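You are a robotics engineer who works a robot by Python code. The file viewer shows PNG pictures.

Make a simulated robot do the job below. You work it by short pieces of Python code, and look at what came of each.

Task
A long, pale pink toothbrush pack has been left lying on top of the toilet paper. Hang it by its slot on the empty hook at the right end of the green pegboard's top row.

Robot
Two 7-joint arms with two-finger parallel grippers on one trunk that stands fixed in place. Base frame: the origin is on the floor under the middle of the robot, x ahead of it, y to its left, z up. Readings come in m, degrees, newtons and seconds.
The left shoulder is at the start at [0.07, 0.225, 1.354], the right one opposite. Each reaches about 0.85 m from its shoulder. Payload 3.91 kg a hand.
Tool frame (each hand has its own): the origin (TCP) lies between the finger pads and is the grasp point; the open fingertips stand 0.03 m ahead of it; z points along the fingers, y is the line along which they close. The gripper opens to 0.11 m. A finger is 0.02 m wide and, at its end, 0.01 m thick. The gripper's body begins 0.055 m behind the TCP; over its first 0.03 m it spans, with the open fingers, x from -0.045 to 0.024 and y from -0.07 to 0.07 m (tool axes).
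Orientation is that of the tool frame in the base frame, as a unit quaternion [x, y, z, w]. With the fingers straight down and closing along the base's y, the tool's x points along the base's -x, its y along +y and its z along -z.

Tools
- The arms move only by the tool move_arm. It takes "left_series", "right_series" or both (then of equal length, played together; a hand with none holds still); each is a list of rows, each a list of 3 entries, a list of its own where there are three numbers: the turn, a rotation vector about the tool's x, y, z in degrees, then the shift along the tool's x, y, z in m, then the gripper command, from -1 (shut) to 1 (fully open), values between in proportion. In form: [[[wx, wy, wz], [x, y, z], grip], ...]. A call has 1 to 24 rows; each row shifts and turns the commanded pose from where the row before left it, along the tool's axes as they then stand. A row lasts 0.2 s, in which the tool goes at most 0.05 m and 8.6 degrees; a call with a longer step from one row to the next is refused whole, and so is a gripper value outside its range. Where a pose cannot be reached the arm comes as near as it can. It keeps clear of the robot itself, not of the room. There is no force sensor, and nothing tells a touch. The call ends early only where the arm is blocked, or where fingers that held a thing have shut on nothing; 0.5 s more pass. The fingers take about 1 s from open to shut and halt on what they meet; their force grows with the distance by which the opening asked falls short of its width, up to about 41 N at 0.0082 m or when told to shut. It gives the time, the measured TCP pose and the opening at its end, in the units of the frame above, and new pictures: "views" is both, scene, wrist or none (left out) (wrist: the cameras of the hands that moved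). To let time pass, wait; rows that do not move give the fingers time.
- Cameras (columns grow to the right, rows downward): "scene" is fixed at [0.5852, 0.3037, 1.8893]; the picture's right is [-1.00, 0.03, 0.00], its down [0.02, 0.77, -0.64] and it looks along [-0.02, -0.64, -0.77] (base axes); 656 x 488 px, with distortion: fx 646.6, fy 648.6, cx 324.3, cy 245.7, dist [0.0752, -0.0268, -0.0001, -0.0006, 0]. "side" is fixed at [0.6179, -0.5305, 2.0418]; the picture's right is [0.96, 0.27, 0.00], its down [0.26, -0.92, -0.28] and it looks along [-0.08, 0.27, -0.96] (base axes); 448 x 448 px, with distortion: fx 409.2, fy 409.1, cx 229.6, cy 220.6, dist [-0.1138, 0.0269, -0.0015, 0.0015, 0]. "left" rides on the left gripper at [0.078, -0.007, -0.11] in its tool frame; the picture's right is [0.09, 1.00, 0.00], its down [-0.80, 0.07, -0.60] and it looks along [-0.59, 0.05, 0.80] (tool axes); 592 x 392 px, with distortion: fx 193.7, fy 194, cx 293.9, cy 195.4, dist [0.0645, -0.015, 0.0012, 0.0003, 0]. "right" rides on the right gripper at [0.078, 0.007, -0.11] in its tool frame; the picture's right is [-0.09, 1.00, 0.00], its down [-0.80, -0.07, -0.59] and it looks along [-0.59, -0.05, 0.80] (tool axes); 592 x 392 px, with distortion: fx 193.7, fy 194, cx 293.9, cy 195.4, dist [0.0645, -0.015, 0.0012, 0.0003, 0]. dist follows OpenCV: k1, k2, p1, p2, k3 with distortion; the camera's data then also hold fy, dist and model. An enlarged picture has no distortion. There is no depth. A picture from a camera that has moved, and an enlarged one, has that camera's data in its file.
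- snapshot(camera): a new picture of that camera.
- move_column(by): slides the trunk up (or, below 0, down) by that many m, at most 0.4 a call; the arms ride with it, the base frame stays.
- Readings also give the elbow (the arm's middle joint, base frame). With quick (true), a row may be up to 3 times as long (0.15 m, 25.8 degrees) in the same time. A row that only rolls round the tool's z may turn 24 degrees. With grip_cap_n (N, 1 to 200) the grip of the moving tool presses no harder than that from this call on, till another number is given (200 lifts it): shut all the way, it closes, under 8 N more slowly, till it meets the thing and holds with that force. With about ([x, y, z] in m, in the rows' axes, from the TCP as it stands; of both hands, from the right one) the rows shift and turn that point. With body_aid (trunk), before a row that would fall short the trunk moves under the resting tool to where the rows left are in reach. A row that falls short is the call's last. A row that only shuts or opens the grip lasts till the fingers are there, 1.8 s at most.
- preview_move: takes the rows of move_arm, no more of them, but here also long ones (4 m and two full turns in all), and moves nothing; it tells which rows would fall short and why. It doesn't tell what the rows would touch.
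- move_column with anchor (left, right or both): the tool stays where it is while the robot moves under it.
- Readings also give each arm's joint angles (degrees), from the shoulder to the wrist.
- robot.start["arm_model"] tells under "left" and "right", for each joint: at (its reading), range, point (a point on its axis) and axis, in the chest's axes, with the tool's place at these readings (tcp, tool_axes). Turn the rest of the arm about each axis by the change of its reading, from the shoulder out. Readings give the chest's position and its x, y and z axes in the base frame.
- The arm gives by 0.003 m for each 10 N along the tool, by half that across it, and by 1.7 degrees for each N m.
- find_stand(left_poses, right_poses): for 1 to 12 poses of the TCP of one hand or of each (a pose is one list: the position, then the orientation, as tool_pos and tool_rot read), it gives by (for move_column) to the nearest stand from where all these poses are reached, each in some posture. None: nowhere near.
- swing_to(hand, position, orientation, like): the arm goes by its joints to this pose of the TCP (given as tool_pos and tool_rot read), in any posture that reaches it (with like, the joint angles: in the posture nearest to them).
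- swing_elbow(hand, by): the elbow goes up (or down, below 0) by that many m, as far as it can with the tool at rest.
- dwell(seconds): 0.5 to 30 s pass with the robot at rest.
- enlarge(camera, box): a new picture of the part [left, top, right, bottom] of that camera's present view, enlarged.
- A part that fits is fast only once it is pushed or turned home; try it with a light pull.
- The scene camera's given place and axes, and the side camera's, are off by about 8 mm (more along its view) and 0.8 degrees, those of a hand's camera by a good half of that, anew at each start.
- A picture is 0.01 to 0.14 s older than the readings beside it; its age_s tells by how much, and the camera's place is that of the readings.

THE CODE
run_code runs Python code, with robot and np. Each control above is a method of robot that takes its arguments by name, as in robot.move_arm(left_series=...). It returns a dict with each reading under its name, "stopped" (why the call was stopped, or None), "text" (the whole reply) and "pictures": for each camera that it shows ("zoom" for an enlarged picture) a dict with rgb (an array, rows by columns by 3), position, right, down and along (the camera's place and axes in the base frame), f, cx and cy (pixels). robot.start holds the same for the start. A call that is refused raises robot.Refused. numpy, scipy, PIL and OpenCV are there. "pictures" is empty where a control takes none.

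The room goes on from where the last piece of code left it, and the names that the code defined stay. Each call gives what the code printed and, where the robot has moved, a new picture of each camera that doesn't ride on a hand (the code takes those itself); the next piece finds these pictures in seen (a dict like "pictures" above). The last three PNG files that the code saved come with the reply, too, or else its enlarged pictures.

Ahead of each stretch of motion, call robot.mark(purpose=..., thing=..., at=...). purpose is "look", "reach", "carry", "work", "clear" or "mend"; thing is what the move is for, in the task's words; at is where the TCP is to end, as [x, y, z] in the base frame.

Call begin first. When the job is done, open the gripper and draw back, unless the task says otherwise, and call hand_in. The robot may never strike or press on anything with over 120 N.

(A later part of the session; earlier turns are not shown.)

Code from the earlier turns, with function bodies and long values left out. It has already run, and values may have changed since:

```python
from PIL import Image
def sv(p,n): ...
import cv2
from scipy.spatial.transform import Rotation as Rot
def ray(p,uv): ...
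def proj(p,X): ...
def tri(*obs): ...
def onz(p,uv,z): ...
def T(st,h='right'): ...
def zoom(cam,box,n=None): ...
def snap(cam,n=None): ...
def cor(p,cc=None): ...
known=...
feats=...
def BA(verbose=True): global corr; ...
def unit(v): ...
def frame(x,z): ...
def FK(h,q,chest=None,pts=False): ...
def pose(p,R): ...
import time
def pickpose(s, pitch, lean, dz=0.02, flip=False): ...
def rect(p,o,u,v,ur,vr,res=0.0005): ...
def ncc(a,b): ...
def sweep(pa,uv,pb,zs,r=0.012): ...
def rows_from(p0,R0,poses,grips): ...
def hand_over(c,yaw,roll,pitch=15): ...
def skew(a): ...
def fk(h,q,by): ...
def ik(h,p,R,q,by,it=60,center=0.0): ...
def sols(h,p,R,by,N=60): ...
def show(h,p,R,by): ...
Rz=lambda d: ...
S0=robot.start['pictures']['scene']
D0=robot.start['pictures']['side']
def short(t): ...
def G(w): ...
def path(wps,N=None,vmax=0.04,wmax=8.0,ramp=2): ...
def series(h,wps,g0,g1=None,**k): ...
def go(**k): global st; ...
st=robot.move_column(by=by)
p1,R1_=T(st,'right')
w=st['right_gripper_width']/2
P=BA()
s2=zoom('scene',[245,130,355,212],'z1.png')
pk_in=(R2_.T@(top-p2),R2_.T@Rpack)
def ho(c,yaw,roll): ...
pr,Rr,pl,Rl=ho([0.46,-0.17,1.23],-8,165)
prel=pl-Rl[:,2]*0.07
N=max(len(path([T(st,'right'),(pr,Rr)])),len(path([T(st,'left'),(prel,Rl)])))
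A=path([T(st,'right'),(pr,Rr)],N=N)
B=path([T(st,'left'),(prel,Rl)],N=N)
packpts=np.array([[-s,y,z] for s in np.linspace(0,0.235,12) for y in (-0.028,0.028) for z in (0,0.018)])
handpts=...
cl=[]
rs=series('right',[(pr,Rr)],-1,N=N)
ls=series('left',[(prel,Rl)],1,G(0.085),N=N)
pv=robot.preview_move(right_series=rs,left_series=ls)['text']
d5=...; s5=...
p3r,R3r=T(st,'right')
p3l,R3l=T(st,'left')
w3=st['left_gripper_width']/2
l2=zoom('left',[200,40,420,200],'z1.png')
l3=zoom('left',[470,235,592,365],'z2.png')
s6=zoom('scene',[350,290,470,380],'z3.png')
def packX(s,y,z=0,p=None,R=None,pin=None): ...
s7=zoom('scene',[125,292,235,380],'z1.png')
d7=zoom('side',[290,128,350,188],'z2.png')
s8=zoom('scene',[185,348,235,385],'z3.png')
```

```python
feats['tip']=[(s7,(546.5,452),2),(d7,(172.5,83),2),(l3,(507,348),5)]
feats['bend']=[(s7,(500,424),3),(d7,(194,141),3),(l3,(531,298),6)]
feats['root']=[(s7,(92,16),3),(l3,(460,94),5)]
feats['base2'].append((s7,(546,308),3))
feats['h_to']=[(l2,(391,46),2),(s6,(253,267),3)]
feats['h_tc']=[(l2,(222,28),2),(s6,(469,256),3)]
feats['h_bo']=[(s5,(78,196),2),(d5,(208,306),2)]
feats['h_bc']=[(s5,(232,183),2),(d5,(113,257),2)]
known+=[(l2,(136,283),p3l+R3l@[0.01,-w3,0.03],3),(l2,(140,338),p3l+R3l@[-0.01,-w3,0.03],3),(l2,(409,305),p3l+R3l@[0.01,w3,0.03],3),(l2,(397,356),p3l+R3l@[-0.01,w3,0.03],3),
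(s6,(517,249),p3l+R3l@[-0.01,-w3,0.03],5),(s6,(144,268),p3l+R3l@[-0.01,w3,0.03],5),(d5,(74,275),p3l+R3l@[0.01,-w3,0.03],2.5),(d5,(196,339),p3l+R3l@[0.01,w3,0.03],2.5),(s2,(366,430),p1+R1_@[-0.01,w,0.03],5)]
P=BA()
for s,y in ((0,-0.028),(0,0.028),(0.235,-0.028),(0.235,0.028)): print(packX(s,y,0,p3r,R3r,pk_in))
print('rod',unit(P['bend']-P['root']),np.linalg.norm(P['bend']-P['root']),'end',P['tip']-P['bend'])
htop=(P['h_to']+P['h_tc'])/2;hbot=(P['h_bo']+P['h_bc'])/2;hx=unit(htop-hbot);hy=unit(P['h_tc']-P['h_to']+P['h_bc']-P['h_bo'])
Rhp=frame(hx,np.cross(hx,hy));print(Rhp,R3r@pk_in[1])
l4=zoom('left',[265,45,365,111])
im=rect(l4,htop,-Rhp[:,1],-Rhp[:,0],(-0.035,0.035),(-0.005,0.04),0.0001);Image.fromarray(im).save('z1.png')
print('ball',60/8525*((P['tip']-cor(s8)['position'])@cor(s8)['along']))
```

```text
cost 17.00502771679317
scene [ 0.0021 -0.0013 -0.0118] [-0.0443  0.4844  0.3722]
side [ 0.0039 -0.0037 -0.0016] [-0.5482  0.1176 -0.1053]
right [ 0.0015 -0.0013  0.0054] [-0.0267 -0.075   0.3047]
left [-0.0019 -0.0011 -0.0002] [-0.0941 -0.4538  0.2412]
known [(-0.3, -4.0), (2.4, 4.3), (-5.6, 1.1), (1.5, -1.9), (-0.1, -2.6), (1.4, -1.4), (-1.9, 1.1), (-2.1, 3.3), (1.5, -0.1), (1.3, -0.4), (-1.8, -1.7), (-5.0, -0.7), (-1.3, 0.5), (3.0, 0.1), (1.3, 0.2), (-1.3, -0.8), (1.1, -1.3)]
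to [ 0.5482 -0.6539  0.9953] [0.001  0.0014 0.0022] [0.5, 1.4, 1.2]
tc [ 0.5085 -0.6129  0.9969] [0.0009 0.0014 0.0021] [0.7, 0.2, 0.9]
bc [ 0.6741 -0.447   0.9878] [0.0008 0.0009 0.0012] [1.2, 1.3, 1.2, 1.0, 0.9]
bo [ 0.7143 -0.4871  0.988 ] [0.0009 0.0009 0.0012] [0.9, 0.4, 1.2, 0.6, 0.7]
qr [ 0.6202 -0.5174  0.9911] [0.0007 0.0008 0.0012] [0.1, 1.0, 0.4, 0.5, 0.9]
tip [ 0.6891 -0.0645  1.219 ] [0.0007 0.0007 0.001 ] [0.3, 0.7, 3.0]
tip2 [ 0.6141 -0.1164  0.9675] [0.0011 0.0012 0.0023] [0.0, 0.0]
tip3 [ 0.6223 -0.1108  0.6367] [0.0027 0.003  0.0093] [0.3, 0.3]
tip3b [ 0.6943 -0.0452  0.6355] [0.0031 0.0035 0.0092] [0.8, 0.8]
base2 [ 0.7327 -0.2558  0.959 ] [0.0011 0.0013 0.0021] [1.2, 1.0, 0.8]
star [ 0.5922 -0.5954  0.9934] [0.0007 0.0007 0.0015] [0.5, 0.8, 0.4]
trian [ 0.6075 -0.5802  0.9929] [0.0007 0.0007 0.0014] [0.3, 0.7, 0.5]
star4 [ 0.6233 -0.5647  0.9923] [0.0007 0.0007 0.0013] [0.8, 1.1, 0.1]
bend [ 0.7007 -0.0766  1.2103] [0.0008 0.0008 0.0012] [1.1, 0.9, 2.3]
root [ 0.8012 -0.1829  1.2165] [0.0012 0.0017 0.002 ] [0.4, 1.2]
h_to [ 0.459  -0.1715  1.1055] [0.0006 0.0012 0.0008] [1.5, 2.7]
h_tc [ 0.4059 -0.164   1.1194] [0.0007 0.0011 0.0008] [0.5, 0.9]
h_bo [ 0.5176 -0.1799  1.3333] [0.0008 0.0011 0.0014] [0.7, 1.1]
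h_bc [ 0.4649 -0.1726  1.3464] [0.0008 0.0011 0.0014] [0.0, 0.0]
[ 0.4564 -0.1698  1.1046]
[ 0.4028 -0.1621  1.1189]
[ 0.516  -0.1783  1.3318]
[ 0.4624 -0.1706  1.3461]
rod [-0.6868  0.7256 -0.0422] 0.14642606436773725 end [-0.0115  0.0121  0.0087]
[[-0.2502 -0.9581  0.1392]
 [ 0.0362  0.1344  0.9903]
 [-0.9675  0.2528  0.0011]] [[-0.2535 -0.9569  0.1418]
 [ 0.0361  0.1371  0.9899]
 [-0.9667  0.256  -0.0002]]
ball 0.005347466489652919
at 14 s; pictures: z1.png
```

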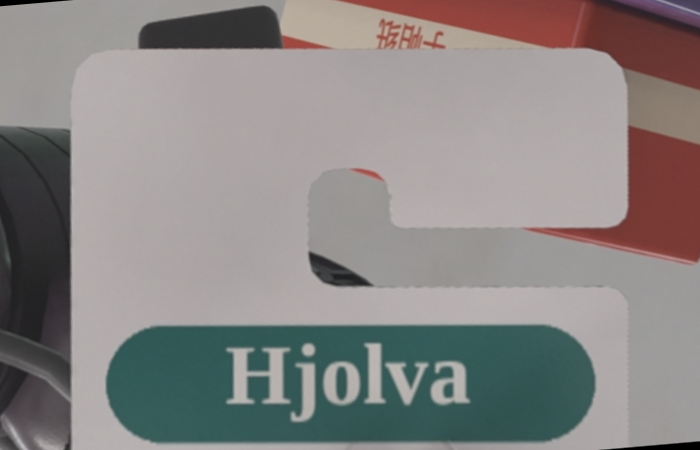

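```python
Rl=Rhp@np.diag([1,-1,-1.]);pl=htop-Rhp[:,0]*0.074-Rl[:,2]*0.011
ls=series('left',[(pl,Rl)],G(0.085),G(0.074),vmax=0.022)
pv=robot.preview_move(left_series=ls)['text'];print(len(ls),pv,R3l.T@(pl-p3l))
if pv.startswith('every'):
    robot.mark(purpose='reach',thing='toothbrush pack',at=pl.tolist())
    go(left_series=ls+[[[0,0,0],[0,0,0],-1]],grip_cap_n=11)
    L3=snap('left','l.png');s9=zoom('scene',[330,240,490,360],'z2.png');d9=zoom('side',[170,100,260,190],'z3.png')
```

```text
4 every row is in reach [0.0015 0.0054 0.072 ]
t: 17.2
left_tool_pos: [0.4514, -0.1603, 1.183]
left_tool_rot: [-0.47, -0.531, 0.587, -0.39]
left_gripper_width: 0.0554
left_joint angles: [93.9, 29.4, -106.1, 101.0, 14.5, 26.6, 105.1]
left_elbow: [0.341, 0.3552, 1.2609]
right_tool_pos: [0.4564, -0.1913, 1.2234]
right_tool_rot: [-0.337, 0.554, 0.553, 0.523]
right_gripper_width: 0.0553
right_joint angles: [-30.9, 93.2, 16.5, 117.2, 23.4, 50.1, 109.6]
right_elbow: [0.0958, -0.5213, 1.254]
left joints allow a turn about the tool's z of: [300.0, -120.0]
trunk travel left (down, up): [-0.739, 0.201]
chest position: [0.0052, -0.0018, 1.2439]
chest axes: [[1.0, 0.0, -0.0037], [0.0, 1.0, 0.0014], [0.0037, -0.0014, 1.0]]
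at 17 s; pictures: scene, side, l.png, z2.png, z3.png
```

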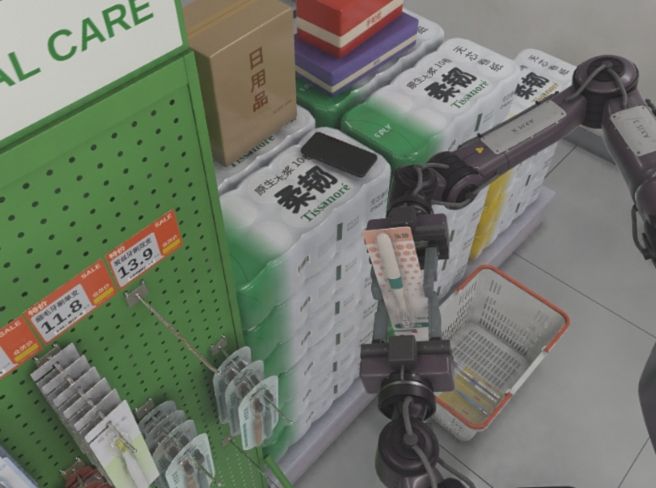

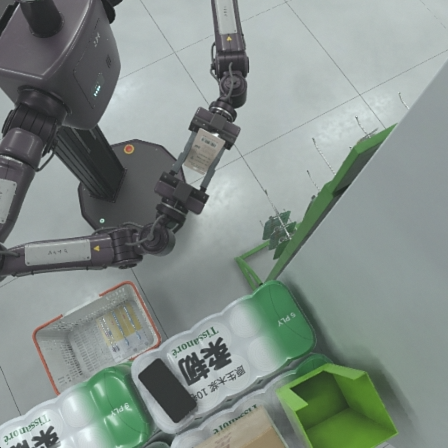

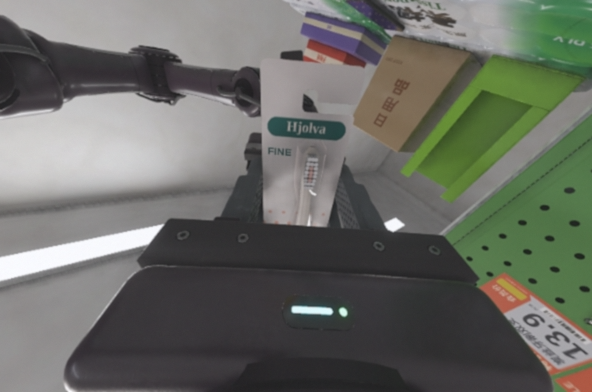

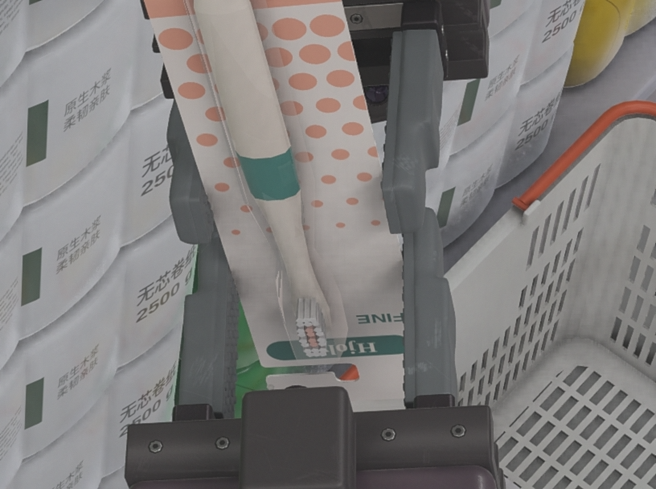

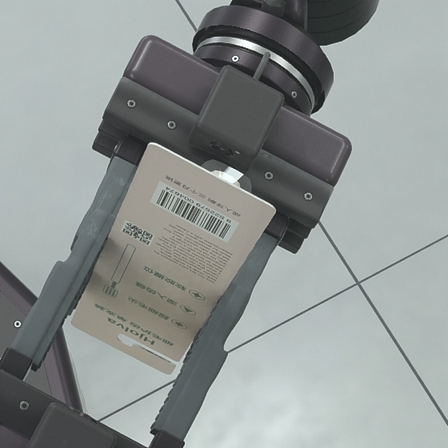

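```python
p4r,R4r=T(st,'right');back=p4r-R4r[:,2]*0.11
rs=[[[0,0,0],[0,0,0],G(0.08)]]+series('right',[(back,R4r)],G(0.08),1,vmax=0.035)
pv=robot.preview_move(right_series=rs)['text'];print(pv)
lA=zoom('left',[230,45,400,160])
if pv.startswith('every'):
    robot.mark(purpose='clear',thing='toothbrush pack',at=back.tolist())
    go(right_series=rs)
lB=zoom('left',[230,45,400,160],'z1.png');R5=snap('right','r.png')
p4l,R4l=T(st,'left');lin=(R4l.T@(htop-p4l),R4l.T@Rhp);print(lin)
print([proj(cor(lB),packX(0,y,0,p4l,R4l,lin))[0].round(0) for y in (-0.0278,0.0278)])
n=unit((P['tip']-P['root'])*[1,1,0]);Rh=frame([0,0,1],-n)
slot_t=lin[0]+lin[1]@[-0.0192,-0.0005,0]
preh=P['tip']+n*0.025-Rh@slot_t
yaw=np.degrees(np.arctan2(Rh[1,2],Rh[0,2])-np.arctan2(R4l[1,2],R4l[0,2]))
D=R4l.T@Rz(-yaw)@Rh;roll=np.degrees(np.arctan2(D[1,0],D[0,0]))%360;E=Rot.from_matrix(Rz(-roll)@D).as_rotvec();print(yaw,roll,np.degrees(E),n)
c1=p4l+[0.03,0.07,0];c2=preh+n*0.06
poses=[]
for i in range(1,25):
    u=i/24;v=0.6*u+0.4*(3*u*u-2*u**3)
    poses.append(((1-v)**3*p4l+3*v*(1-v)**2*c1+3*v*v*(1-v)*c2+v**3*preh,Rz(yaw*u)@R4l@Rz(roll*u)@Rot.from_rotvec(E*u).as_matrix()))
ls=rows_from(p4l,R4l,poses,[-1]*24)
print(max(np.linalg.norm(r[0]) for r in ls),robot.preview_move(left_series=ls)['text'])
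allp=np.r_[packpts@lin[1].T+lin[0],handpts]
print([round(float((((allp@R.T+p)-P['tip'])@n).min()),3) for p,R in poses])
print([round(float(((allp@R.T+p)[:,2]).min()),3) for p,R in poses])
```

```text
every row is in reach
t: 20.1
left_tool_pos: [0.4511, -0.1605, 1.183]
left_tool_rot: [-0.471, -0.531, 0.586, -0.39]
left_gripper_width: 0.0554
left_joint angles: [93.9, 29.4, -106.1, 101.0, 14.5, 26.6, 105.1]
left_elbow: [0.341, 0.3552, 1.2609]
right_tool_pos: [0.4338, -0.2976, 1.209]
right_tool_rot: [-0.336, 0.555, 0.553, 0.523]
right_gripper_width: 0.1096
right_joint angles: [-38.8, 72.7, 39.7, 110.0, -12.0, 68.6, 93.5]
right_elbow: [0.0329, -0.5152, 1.1762]
right joints allow a turn about the tool's z of: [110.0, -280.0]
trunk travel left (down, up): [-0.739, 0.201]
chest position: [0.0058, -0.0018, 1.2446]
chest axes: [[1.0, 0.0, -0.0035], [0.0, 1.0, 0.0017], [0.0035, -0.0017, 1.0]]
(array([0.0726, 0.0011, 0.0103]), array([[ 1.    ,  0.0025,  0.0067],
       [ 0.0024, -1.    ,  0.003 ],
       [ 0.0067, -0.003 , -1.    ]]))
[array([470.,  80.]), array([92., 43.])]
51.36377188181048 194.78187596043068 [-0.      0.4762  0.    ] [-0.6875  0.7261  0.    ]
8.380760235680455 every row is in reach
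[0.027, 0.03, 0.033, 0.037, 0.041, 0.045, 0.049, 0.053, 0.056, 0.056, 0.056, 0.056, 0.056, 0.054, 0.048, 0.041, 0.035, 0.029, 0.023, 0.019, 0.014, 0.011, 0.008, 0.005]
[1.085, 1.084, 1.085, 1.088, 1.093, 1.099, 1.107, 1.111, 1.106, 1.104, 1.102, 1.102, 1.103, 1.096, 1.091, 1.076, 1.057, 1.04, 1.026, 1.015, 1.007, 1.002, 1.001, 1.003]
at 20 s; pictures: scene, side, z1.png, r.png
```

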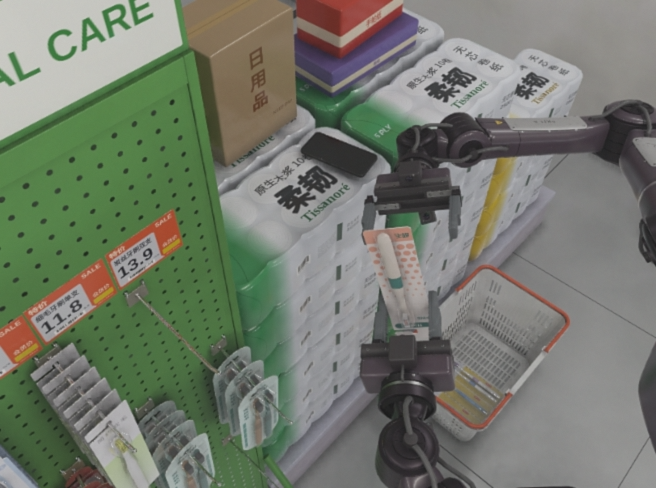

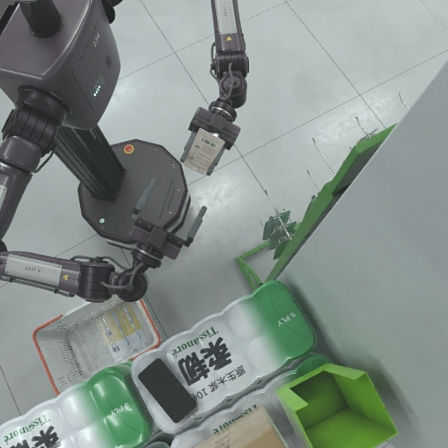

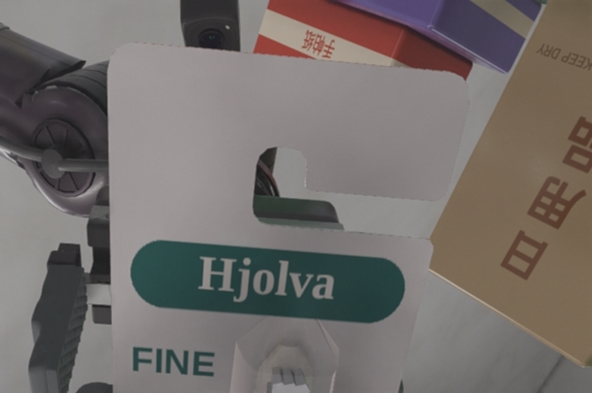

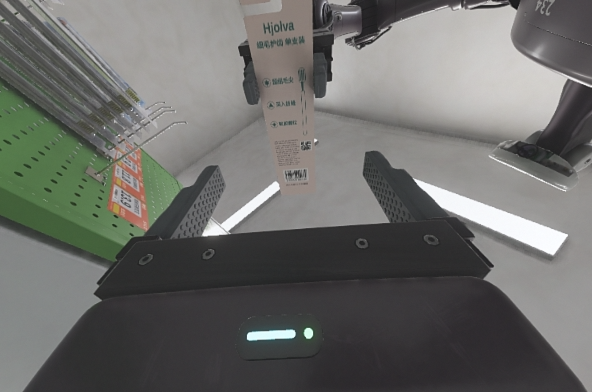

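```python
robot.mark(purpose='carry',thing='toothbrush pack',at=preh.tolist())
go(left_series=ls)
p5,R5_=T(st,'left');print(p5-preh)
lC=zoom('left',[230,45,400,160],'z1.png')
u=proj(cor(S0),P['tip'])[0];sC=zoom('scene',[u[0]-40,u[1]-30,u[0]+70,u[1]+52],'z2.png')
u=proj(cor(D0),P['tip'])[0];dC=zoom('side',[u[0]-40,u[1]-40,u[0]+25,u[1]+25],'z3.png')
```

```text
t: 25.3
left_tool_pos: [0.6671, -0.0371, 1.165]
left_tool_rot: [0.648, -0.279, 0.65, 0.28]
left_gripper_width: 0.0554
left_joint angles: [104.0, 30.6, -124.9, 92.1, 25.8, -13.7, -78.8]
left_elbow: [0.3317, 0.3646, 1.299]
right_tool_pos: [0.4338, -0.2977, 1.2086]
right_tool_rot: [-0.336, 0.555, 0.553, 0.523]
right_gripper_width: 0.1096
right_joint angles: [-38.8, 72.6, 39.8, 110.0, -12.1, 68.6, 93.4]
right_elbow: [0.0324, -0.5149, 1.1769]
left joints allow a turn about the tool's z of: [110.0, -330.0]
trunk travel left (down, up): [-0.739, 0.201]
chest position: [0.0061, -0.0017, 1.2443]
chest axes: [[1.0, 0.0, -0.0038], [0.0, 1.0, 0.0016], [0.0038, -0.0016, 1.0]]
[ 0.001   0.0008 -0.0006]
at 25 s; pictures: scene, side, z1.png, z2.png, z3.png
```

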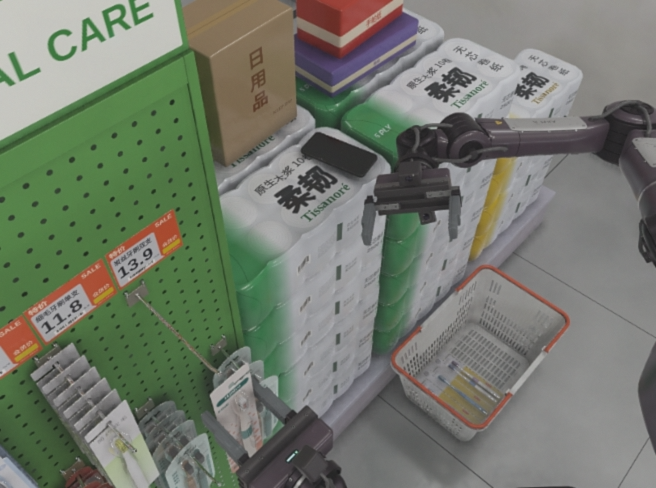

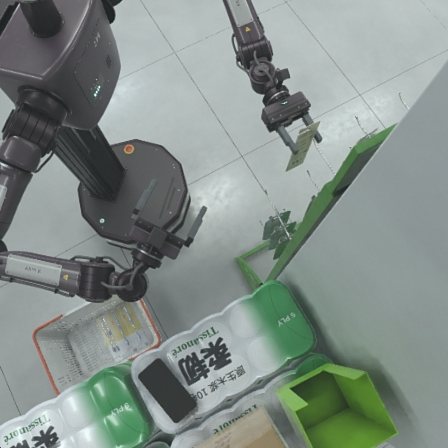

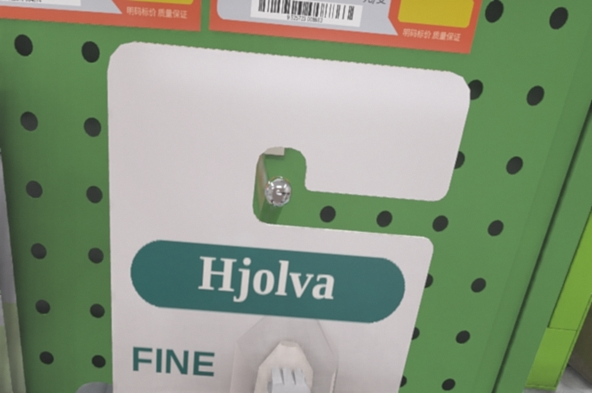

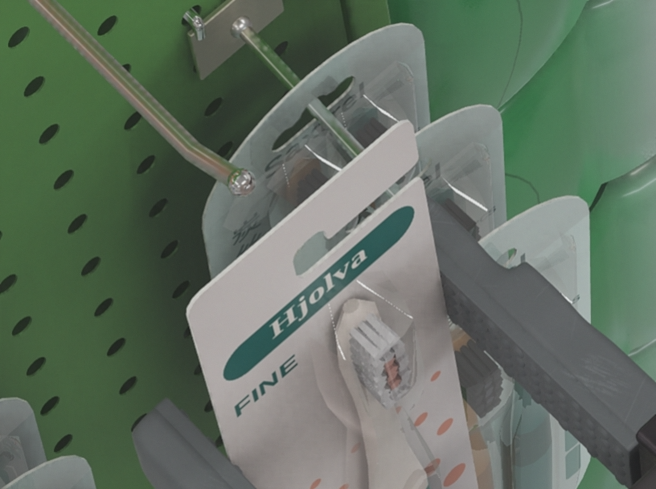

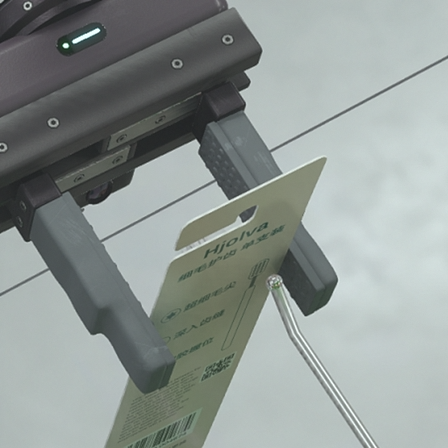

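```python
R6=snap('right');u=proj(cor(R6),P['tip'])[0];rC=zoom('right',[u[0]-105,u[1]-30,u[0]+45,u[1]+70],'z2.png')
print([proj(cor(rC),P[k])[0].round(1) for k in ('tip','bend','root')])
feats['tip']+=[(lC,(278,191),1.5),(sC,(241,182),1.5),(dC,(274,284),1.5)]
feats['c_tc']=[(lC,(107,40),2),(sC,(184,305),2),(dC,(328,154),2)]
feats['c_to']=[(lC,(474,72),2),(sC,(412,114),2),(dC,(181,223),2)]
P=BA(False)
for k in ('tip','bend','root','c_tc','c_to'): print(k,P[k],R5_.T@(P[k]-p5),[(proj(cor(p),P[k])[0]-uv).round(1).tolist() for p,uv,*_ in feats[k]])
ctop=(P['c_tc']+P['c_to'])/2
ims=[]
for z in (lC,sC,dC):
    im=rect(z,ctop,R5_[:,1],-R5_[:,0],(-0.035,0.035),(-0.003,0.03),0.0001).copy();cv2.circle(im,(355,192),27,(255,0,0),1);ims.append(im)
Image.fromarray(np.vstack(ims)).save('z1.png')
slot=ctop-R5_[:,0]*0.0192+R5_[:,1]*0.0005
print('tip-slot in tool',R5_.T@(P['tip']-slot))
```

```text
[array([404.7, 119.3]), array([361.4, 122.7]), array([ 79.9, 322.1])]
tip [ 0.6897 -0.0646  1.2171] [0.052  0.0025 0.0357] [[-0.1, -0.0], [-0.4, 1.8], [-1.9, -1.4], [-0.7, -0.1], [0.2, -0.0], [-0.3, -0.9]]
bend [ 0.7012 -0.0764  1.2088] [0.0436 0.0022 0.0521] [[0.7, -0.4], [1.1, -0.8], [1.5, -2.4]]
root [ 0.8021 -0.1831  1.2146] [0.049  0.0022 0.199 ] [[0.1, -0.2], [0.5, 0.3]]
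c_tc [ 0.6951 -0.027   1.2396] [ 0.0746 -0.0273  0.0122] [[-1.1, -0.1], [0.8, -0.6], [-0.2, 0.9]]
c_to [ 0.6547 -0.0648  1.2403] [0.0753 0.0281 0.0118] [[2.5, -0.0], [-2.0, 2.0], [1.2, 1.0]]
tip-slot in tool [-0.0037  0.0016  0.0237]
at 25 s; pictures: z2.png, z1.png
```

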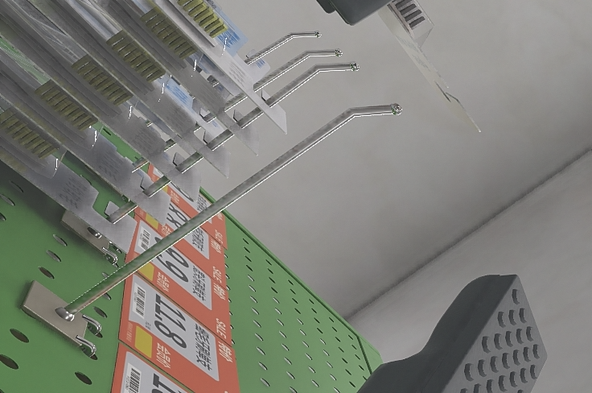

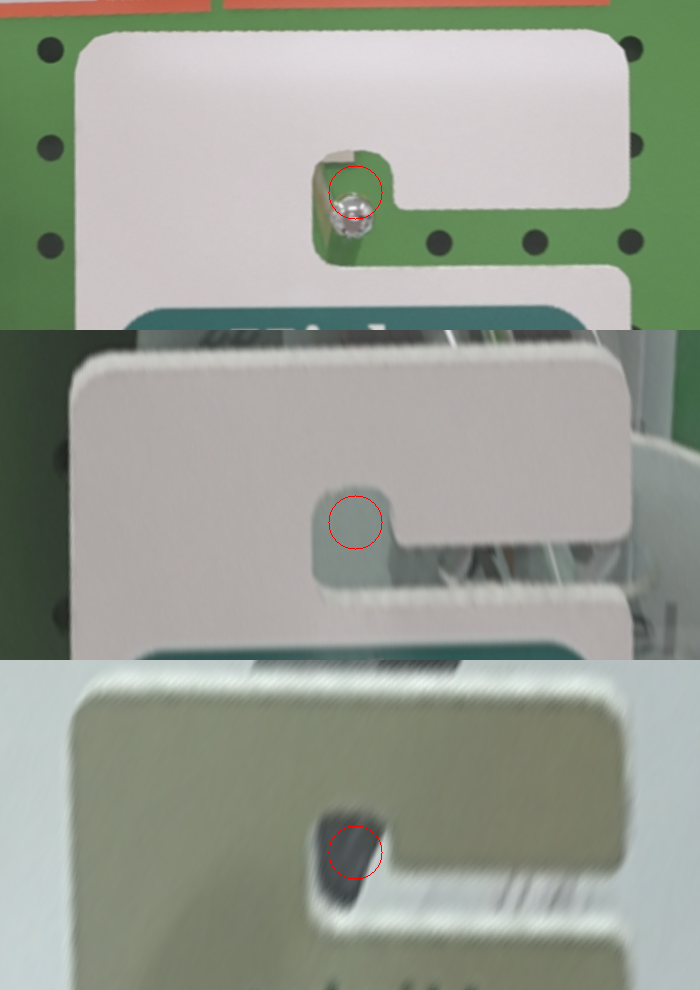

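```python
feats['tip'].append((rC,(397,109),2));feats['bend'].append((rC,(353,112),2));feats['root'].append((rC,(68,313),2))
P=BA(False)
for k in ('tip','bend','root','c_tc','c_to'): print(k,P[k],R5_.T@(P[k]-p5),[(proj(cor(p),P[k])[0]-uv).round(1).tolist() for p,uv,*_ in feats[k]])
ctop=(P['c_tc']+P['c_to'])/2;slot=ctop-R5_[:,0]*0.0188+R5_[:,1]*0.0006
d=R5_.T@(P['tip']-slot);print(d)
slot_t=R5_.T@(slot-p5)
d1=d+[0.0005,0,-0.0055]
if np.linalg.norm(d-[-0.004,0.0015,0.0237])<0.0015:
    robot.mark(purpose='carry',thing='toothbrush pack',at=(p5+R5_@(d+[-0.006,0,0.06])).tolist())
    go(left_series=[[[0,0,0],(d1*f).tolist(),-1] for f in (0.35,0.4,0.25)])
    p6,R6_=T(st,'left');print(R5_.T@(p6-p5),d1)
    lD=zoom('left',[260,70,360,136],'z1.png')
    u=proj(cor(S0),P['tip'])[0];sD=zoom('scene',[u[0]-35,u[1]-30,u[0]+35,u[1]+22],'z2.png')
    u=proj(cor(D0),P['tip'])[0];dD=zoom('side',[u[0]-22,u[1]-22,u[0]+22,u[1]+22],'z3.png')
```

```text
tip [ 0.6896 -0.0642  1.2168] [0.0517 0.0023 0.0353] [[-0.1, -0.1], [-0.4, 1.9], [-1.1, -1.9], [-1.1, 0.6], [0.2, -0.1], [-0.4, -0.8], [1.8, 2.6]]
bend [ 0.7012 -0.0762  1.2076] [0.0424 0.0021 0.0519] [[0.9, 0.8], [0.7, 1.0], [5.6, -4.6], [1.2, 1.6]]
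root [ 0.8023 -0.1825  1.2139] [0.0482 0.0017 0.1987] [[0.4, 0.5], [1.6, 0.2], [0.0, 0.8]]
c_tc [ 0.6949 -0.0266  1.2393] [ 0.0743 -0.0274  0.0118] [[-1.1, -0.0], [0.9, -0.7], [-0.2, 0.8]]
c_to [ 0.6546 -0.0644  1.2401] [0.0751 0.0279 0.0115] [[2.5, 0.1], [-2.1, 1.8], [1.3, 0.7]]
[-0.0042  0.0014  0.0237]
t: 26.3
left_tool_pos: [0.6807, -0.0532, 1.1604]
left_tool_rot: [0.649, -0.279, 0.65, 0.282]
left_gripper_width: 0.0554
left_joint angles: [102.2, 27.3, -123.8, 87.8, 25.3, -13.4, -77.8]
left_elbow: [0.3381, 0.3483, 1.2914]
right_tool_pos: [0.4338, -0.2975, 1.2087]
right_tool_rot: [-0.337, 0.554, 0.555, 0.522]
right_gripper_width: 0.1096
right_joint angles: [-38.9, 72.6, 39.9, 110.0, -12.1, 68.6, 93.4]
right_elbow: [0.0324, -0.5149, 1.1769]
left joints allow a turn about the tool's z of: [110.0, -340.0]
trunk travel left (down, up): [-0.739, 0.201]
chest position: [0.0062, -0.0017, 1.2443]
chest axes: [[1.0, 0.0, -0.0039], [0.0, 1.0, 0.0016], [0.0039, -0.0016, 1.0]]
[-0.0047  0.0012  0.021 ] [-0.0037  0.0014  0.0182]
at 26 s; pictures: scene, side, z1.png, z2.png, z3.png
```

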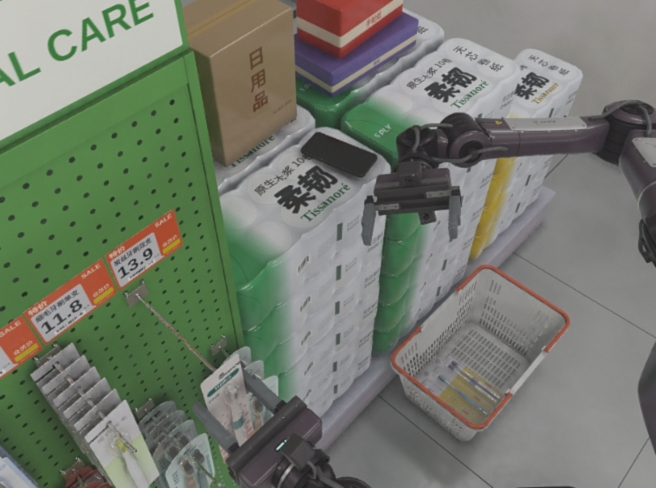

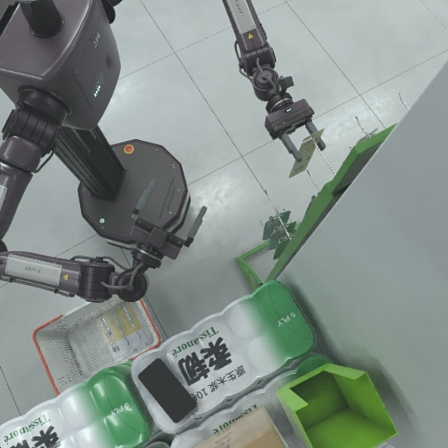

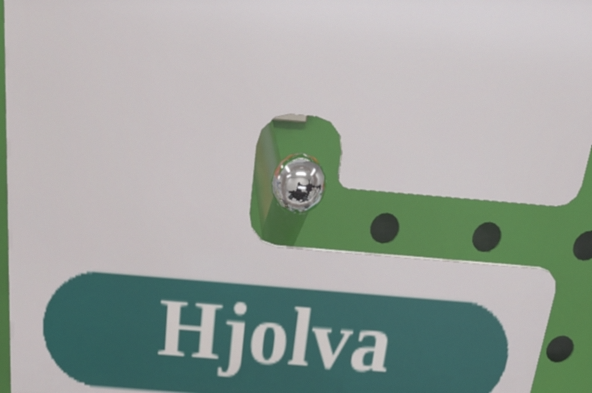

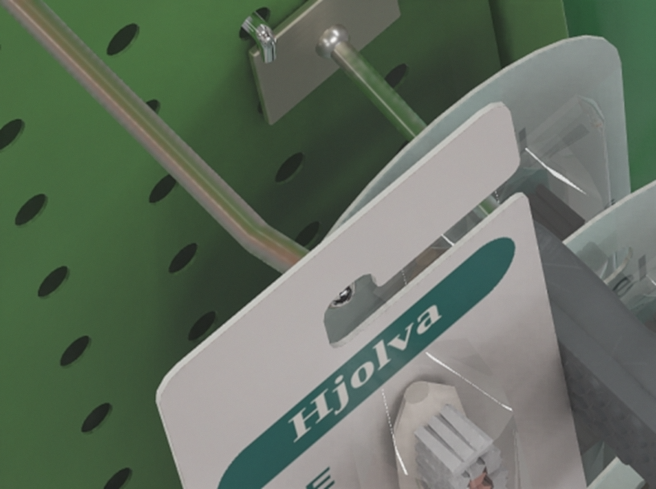

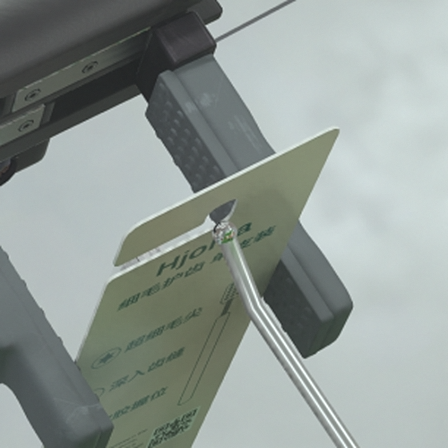

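```python
pts=np.array([[0,0,0],[0,0,0.003],[-0.002,0,0.007],[-0.005,0,0.012],[-0.008,0,0.018],[-0.0088,-0.0001,0.028],[-0.0083,-0.0001,0.042],[-0.0078,-0.0002,0.056],[-0.0078,-0.0002,0.066],[-0.0095,-0.0002,0.070]])
go(left_series=[[[0,0,0],d.tolist(),-1] for d in np.diff(pts,axis=0)])
p7,R7_=T(st,'left');print(R6_.T@(p7-p6))
lE=zoom('left',[180,20,440,192],'z1.png')
sE=zoom('scene',[110,290,270,410],'z2.png')
u=proj(cor(R6),P['tip'])[0];rE=zoom('right',[u[0]-105,u[1]-50,u[0]+45,u[1]+50],'z3.png')
```

```text
t: 28.5
left_tool_pos: [0.728, -0.1036, 1.1514]
left_tool_rot: [0.649, -0.278, 0.65, 0.281]
left_gripper_width: 0.0554
left_joint angles: [96.3, 15.0, -120.0, 69.5, 22.7, -9.4, -74.4]
left_elbow: [0.3626, 0.2865, 1.2698]
right_tool_pos: [0.4339, -0.2974, 1.2086]
right_tool_rot: [-0.337, 0.554, 0.554, 0.522]
right_gripper_width: 0.1096
right_joint angles: [-38.9, 72.5, 40.0, 110.1, -12.2, 68.5, 93.4]
right_elbow: [0.0324, -0.5149, 1.1769]
left joints allow a turn about the tool's z of: [120.0, -320.0]
trunk travel left (down, up): [-0.739, 0.201]
chest position: [0.0044, -0.0021, 1.2442]
chest axes: [[1.0, 0.0, -0.0041], [0.0, 1.0, 0.0019], [0.0041, -0.0019, 1.0]]
[-0.0092  0.0001  0.0691]
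at 28 s; pictures: scene, side, z1.png, z2.png, z3.png
```

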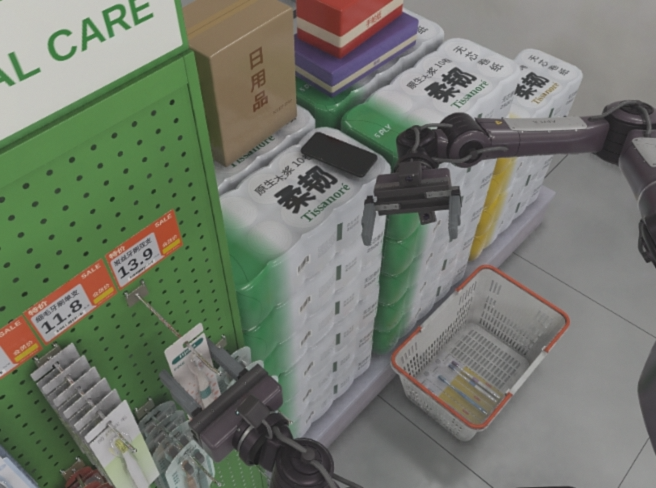

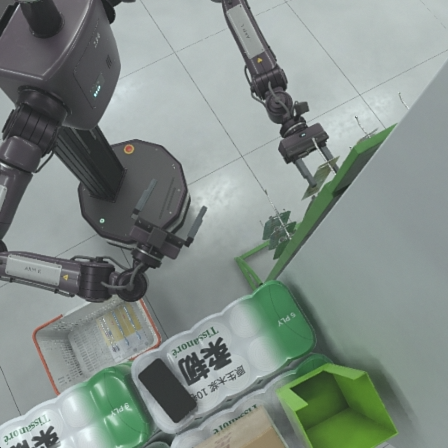

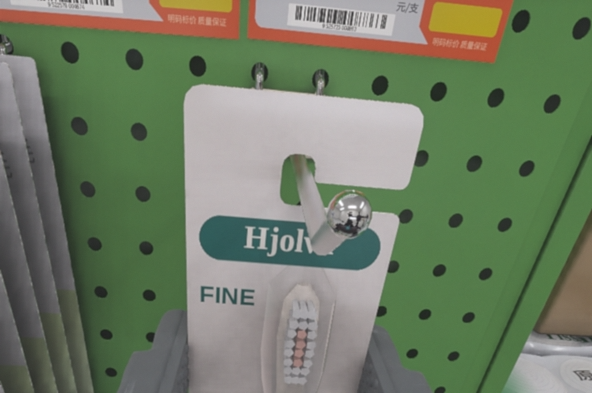

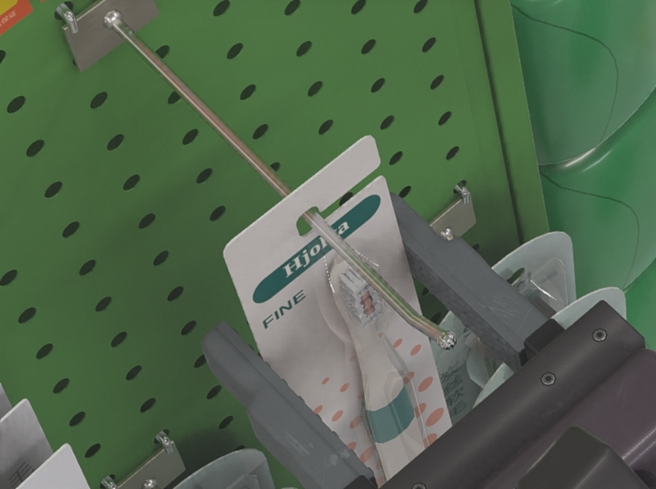

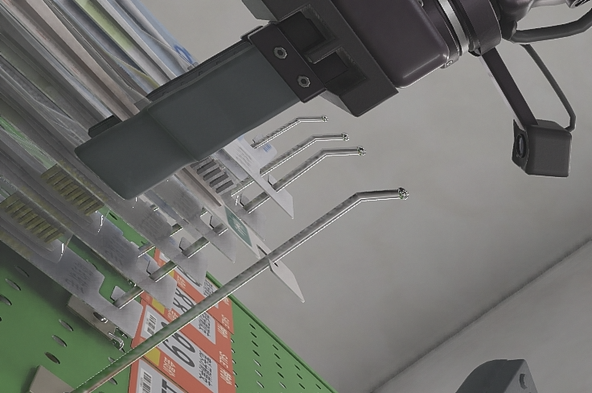

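```python
endp=p7-R7_[:,2]*0.15
ls=[[[0,0,0],[0,0,0],G(0.074)]]+[[[0,0,0],[0,0,-d],G(g)] for d,g in ((0.01,0.074),(0.022,0.074),(0.034,0.074),(0.038,0.09),(0.031,0.11),(0.015,0.11))]
pv=robot.preview_move(left_series=ls)['text'];print(pv)
if pv.startswith('every'):
    robot.mark(purpose='clear',thing='toothbrush pack',at=endp.tolist())
    go(left_series=ls)
    lF=zoom('left',[215,70,395,230],'z1.png')
    sF=zoom('scene',[90,280,300,470],'z2.png')
    rF=zoom('right',[u[0]-150,u[1]-120,u[0]+60,u[1]+60],'z3.png')
```

```text
every row is in reach
t: 30.8
left_tool_pos: [0.6231, 0.0053, 1.1509]
left_tool_rot: [0.651, -0.277, 0.649, 0.279]
left_gripper_width: 0.1103
left_joint angles: [101.8, 42.6, -123.4, 104.0, 26.1, -13.1, -87.3]
left_elbow: [0.2979, 0.4163, 1.2775]
right_tool_pos: [0.4337, -0.2976, 1.2087]
right_tool_rot: [-0.336, 0.555, 0.554, 0.522]
right_gripper_width: 0.1096
right_joint angles: [-38.7, 72.6, 39.7, 109.9, -12.0, 68.7, 93.5]
right_elbow: [0.0297, -0.5148, 1.1728]
left joints allow a turn about the tool's z of: [90.0, -330.0]
trunk travel left (down, up): [-0.739, 0.201]
chest position: [0.0044, -0.0026, 1.2435]
chest axes: [[1.0, -0.0001, -0.0034], [0.0001, 1.0, 0.001], [0.0034, -0.001, 1.0]]
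at 31 s; pictures: scene, side, z1.png, z2.png, z3.png
```

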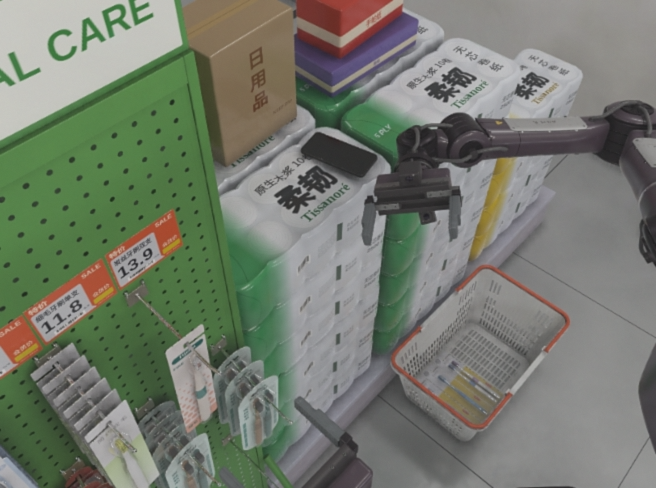

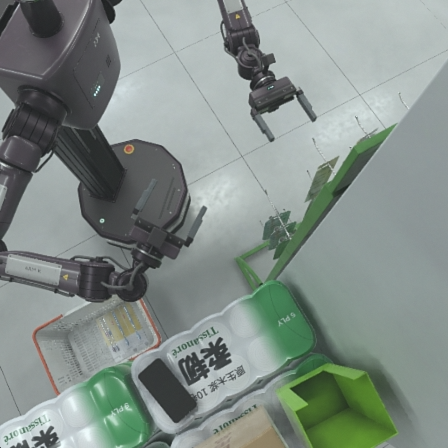

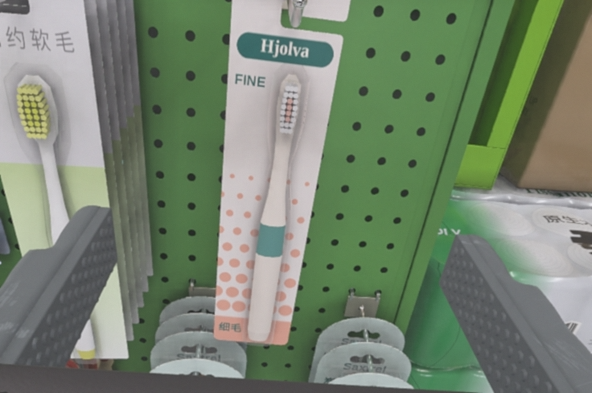

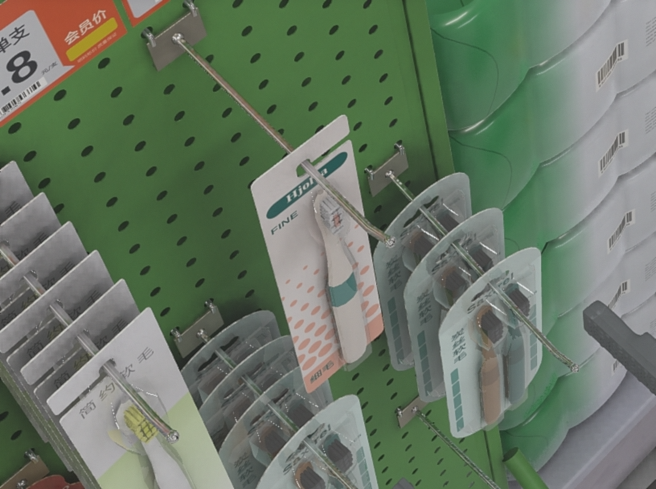

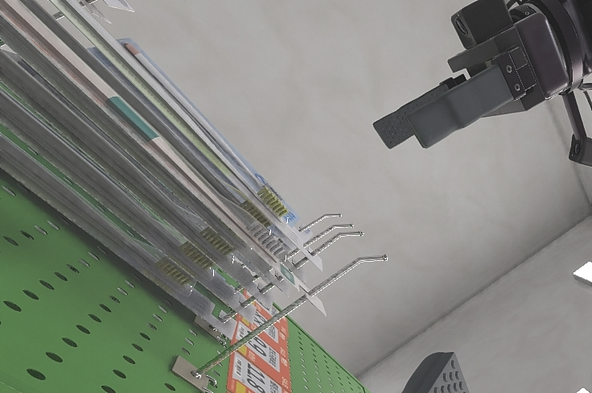

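```python
sG=zoom('scene',[90,280,300,470]);time.sleep(1.3);sH=zoom('scene',[90,280,300,470],'z1.png')
bl=lambda z:cv2.GaussianBlur(z['rgb'].astype(float).mean(2),(0,0),1.5)
print((abs(bl(sF)-bl(sG))>15).sum(),(abs(bl(sG)-bl(sH))>15).sum())
lG=zoom('left',[200,20,420,220],'z2.png')
```

```text
0 0
at 31 s; pictures: z1.png, z2.png
```

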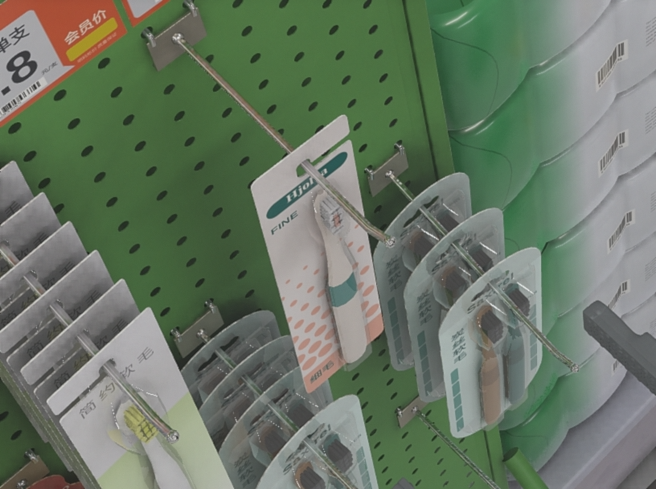

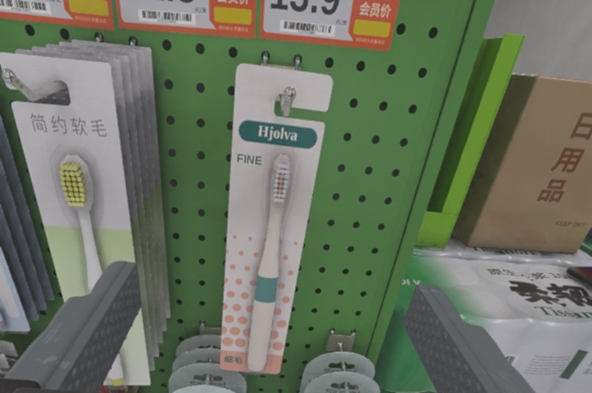

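Request:
hand_in()

```text
Handed in.
```

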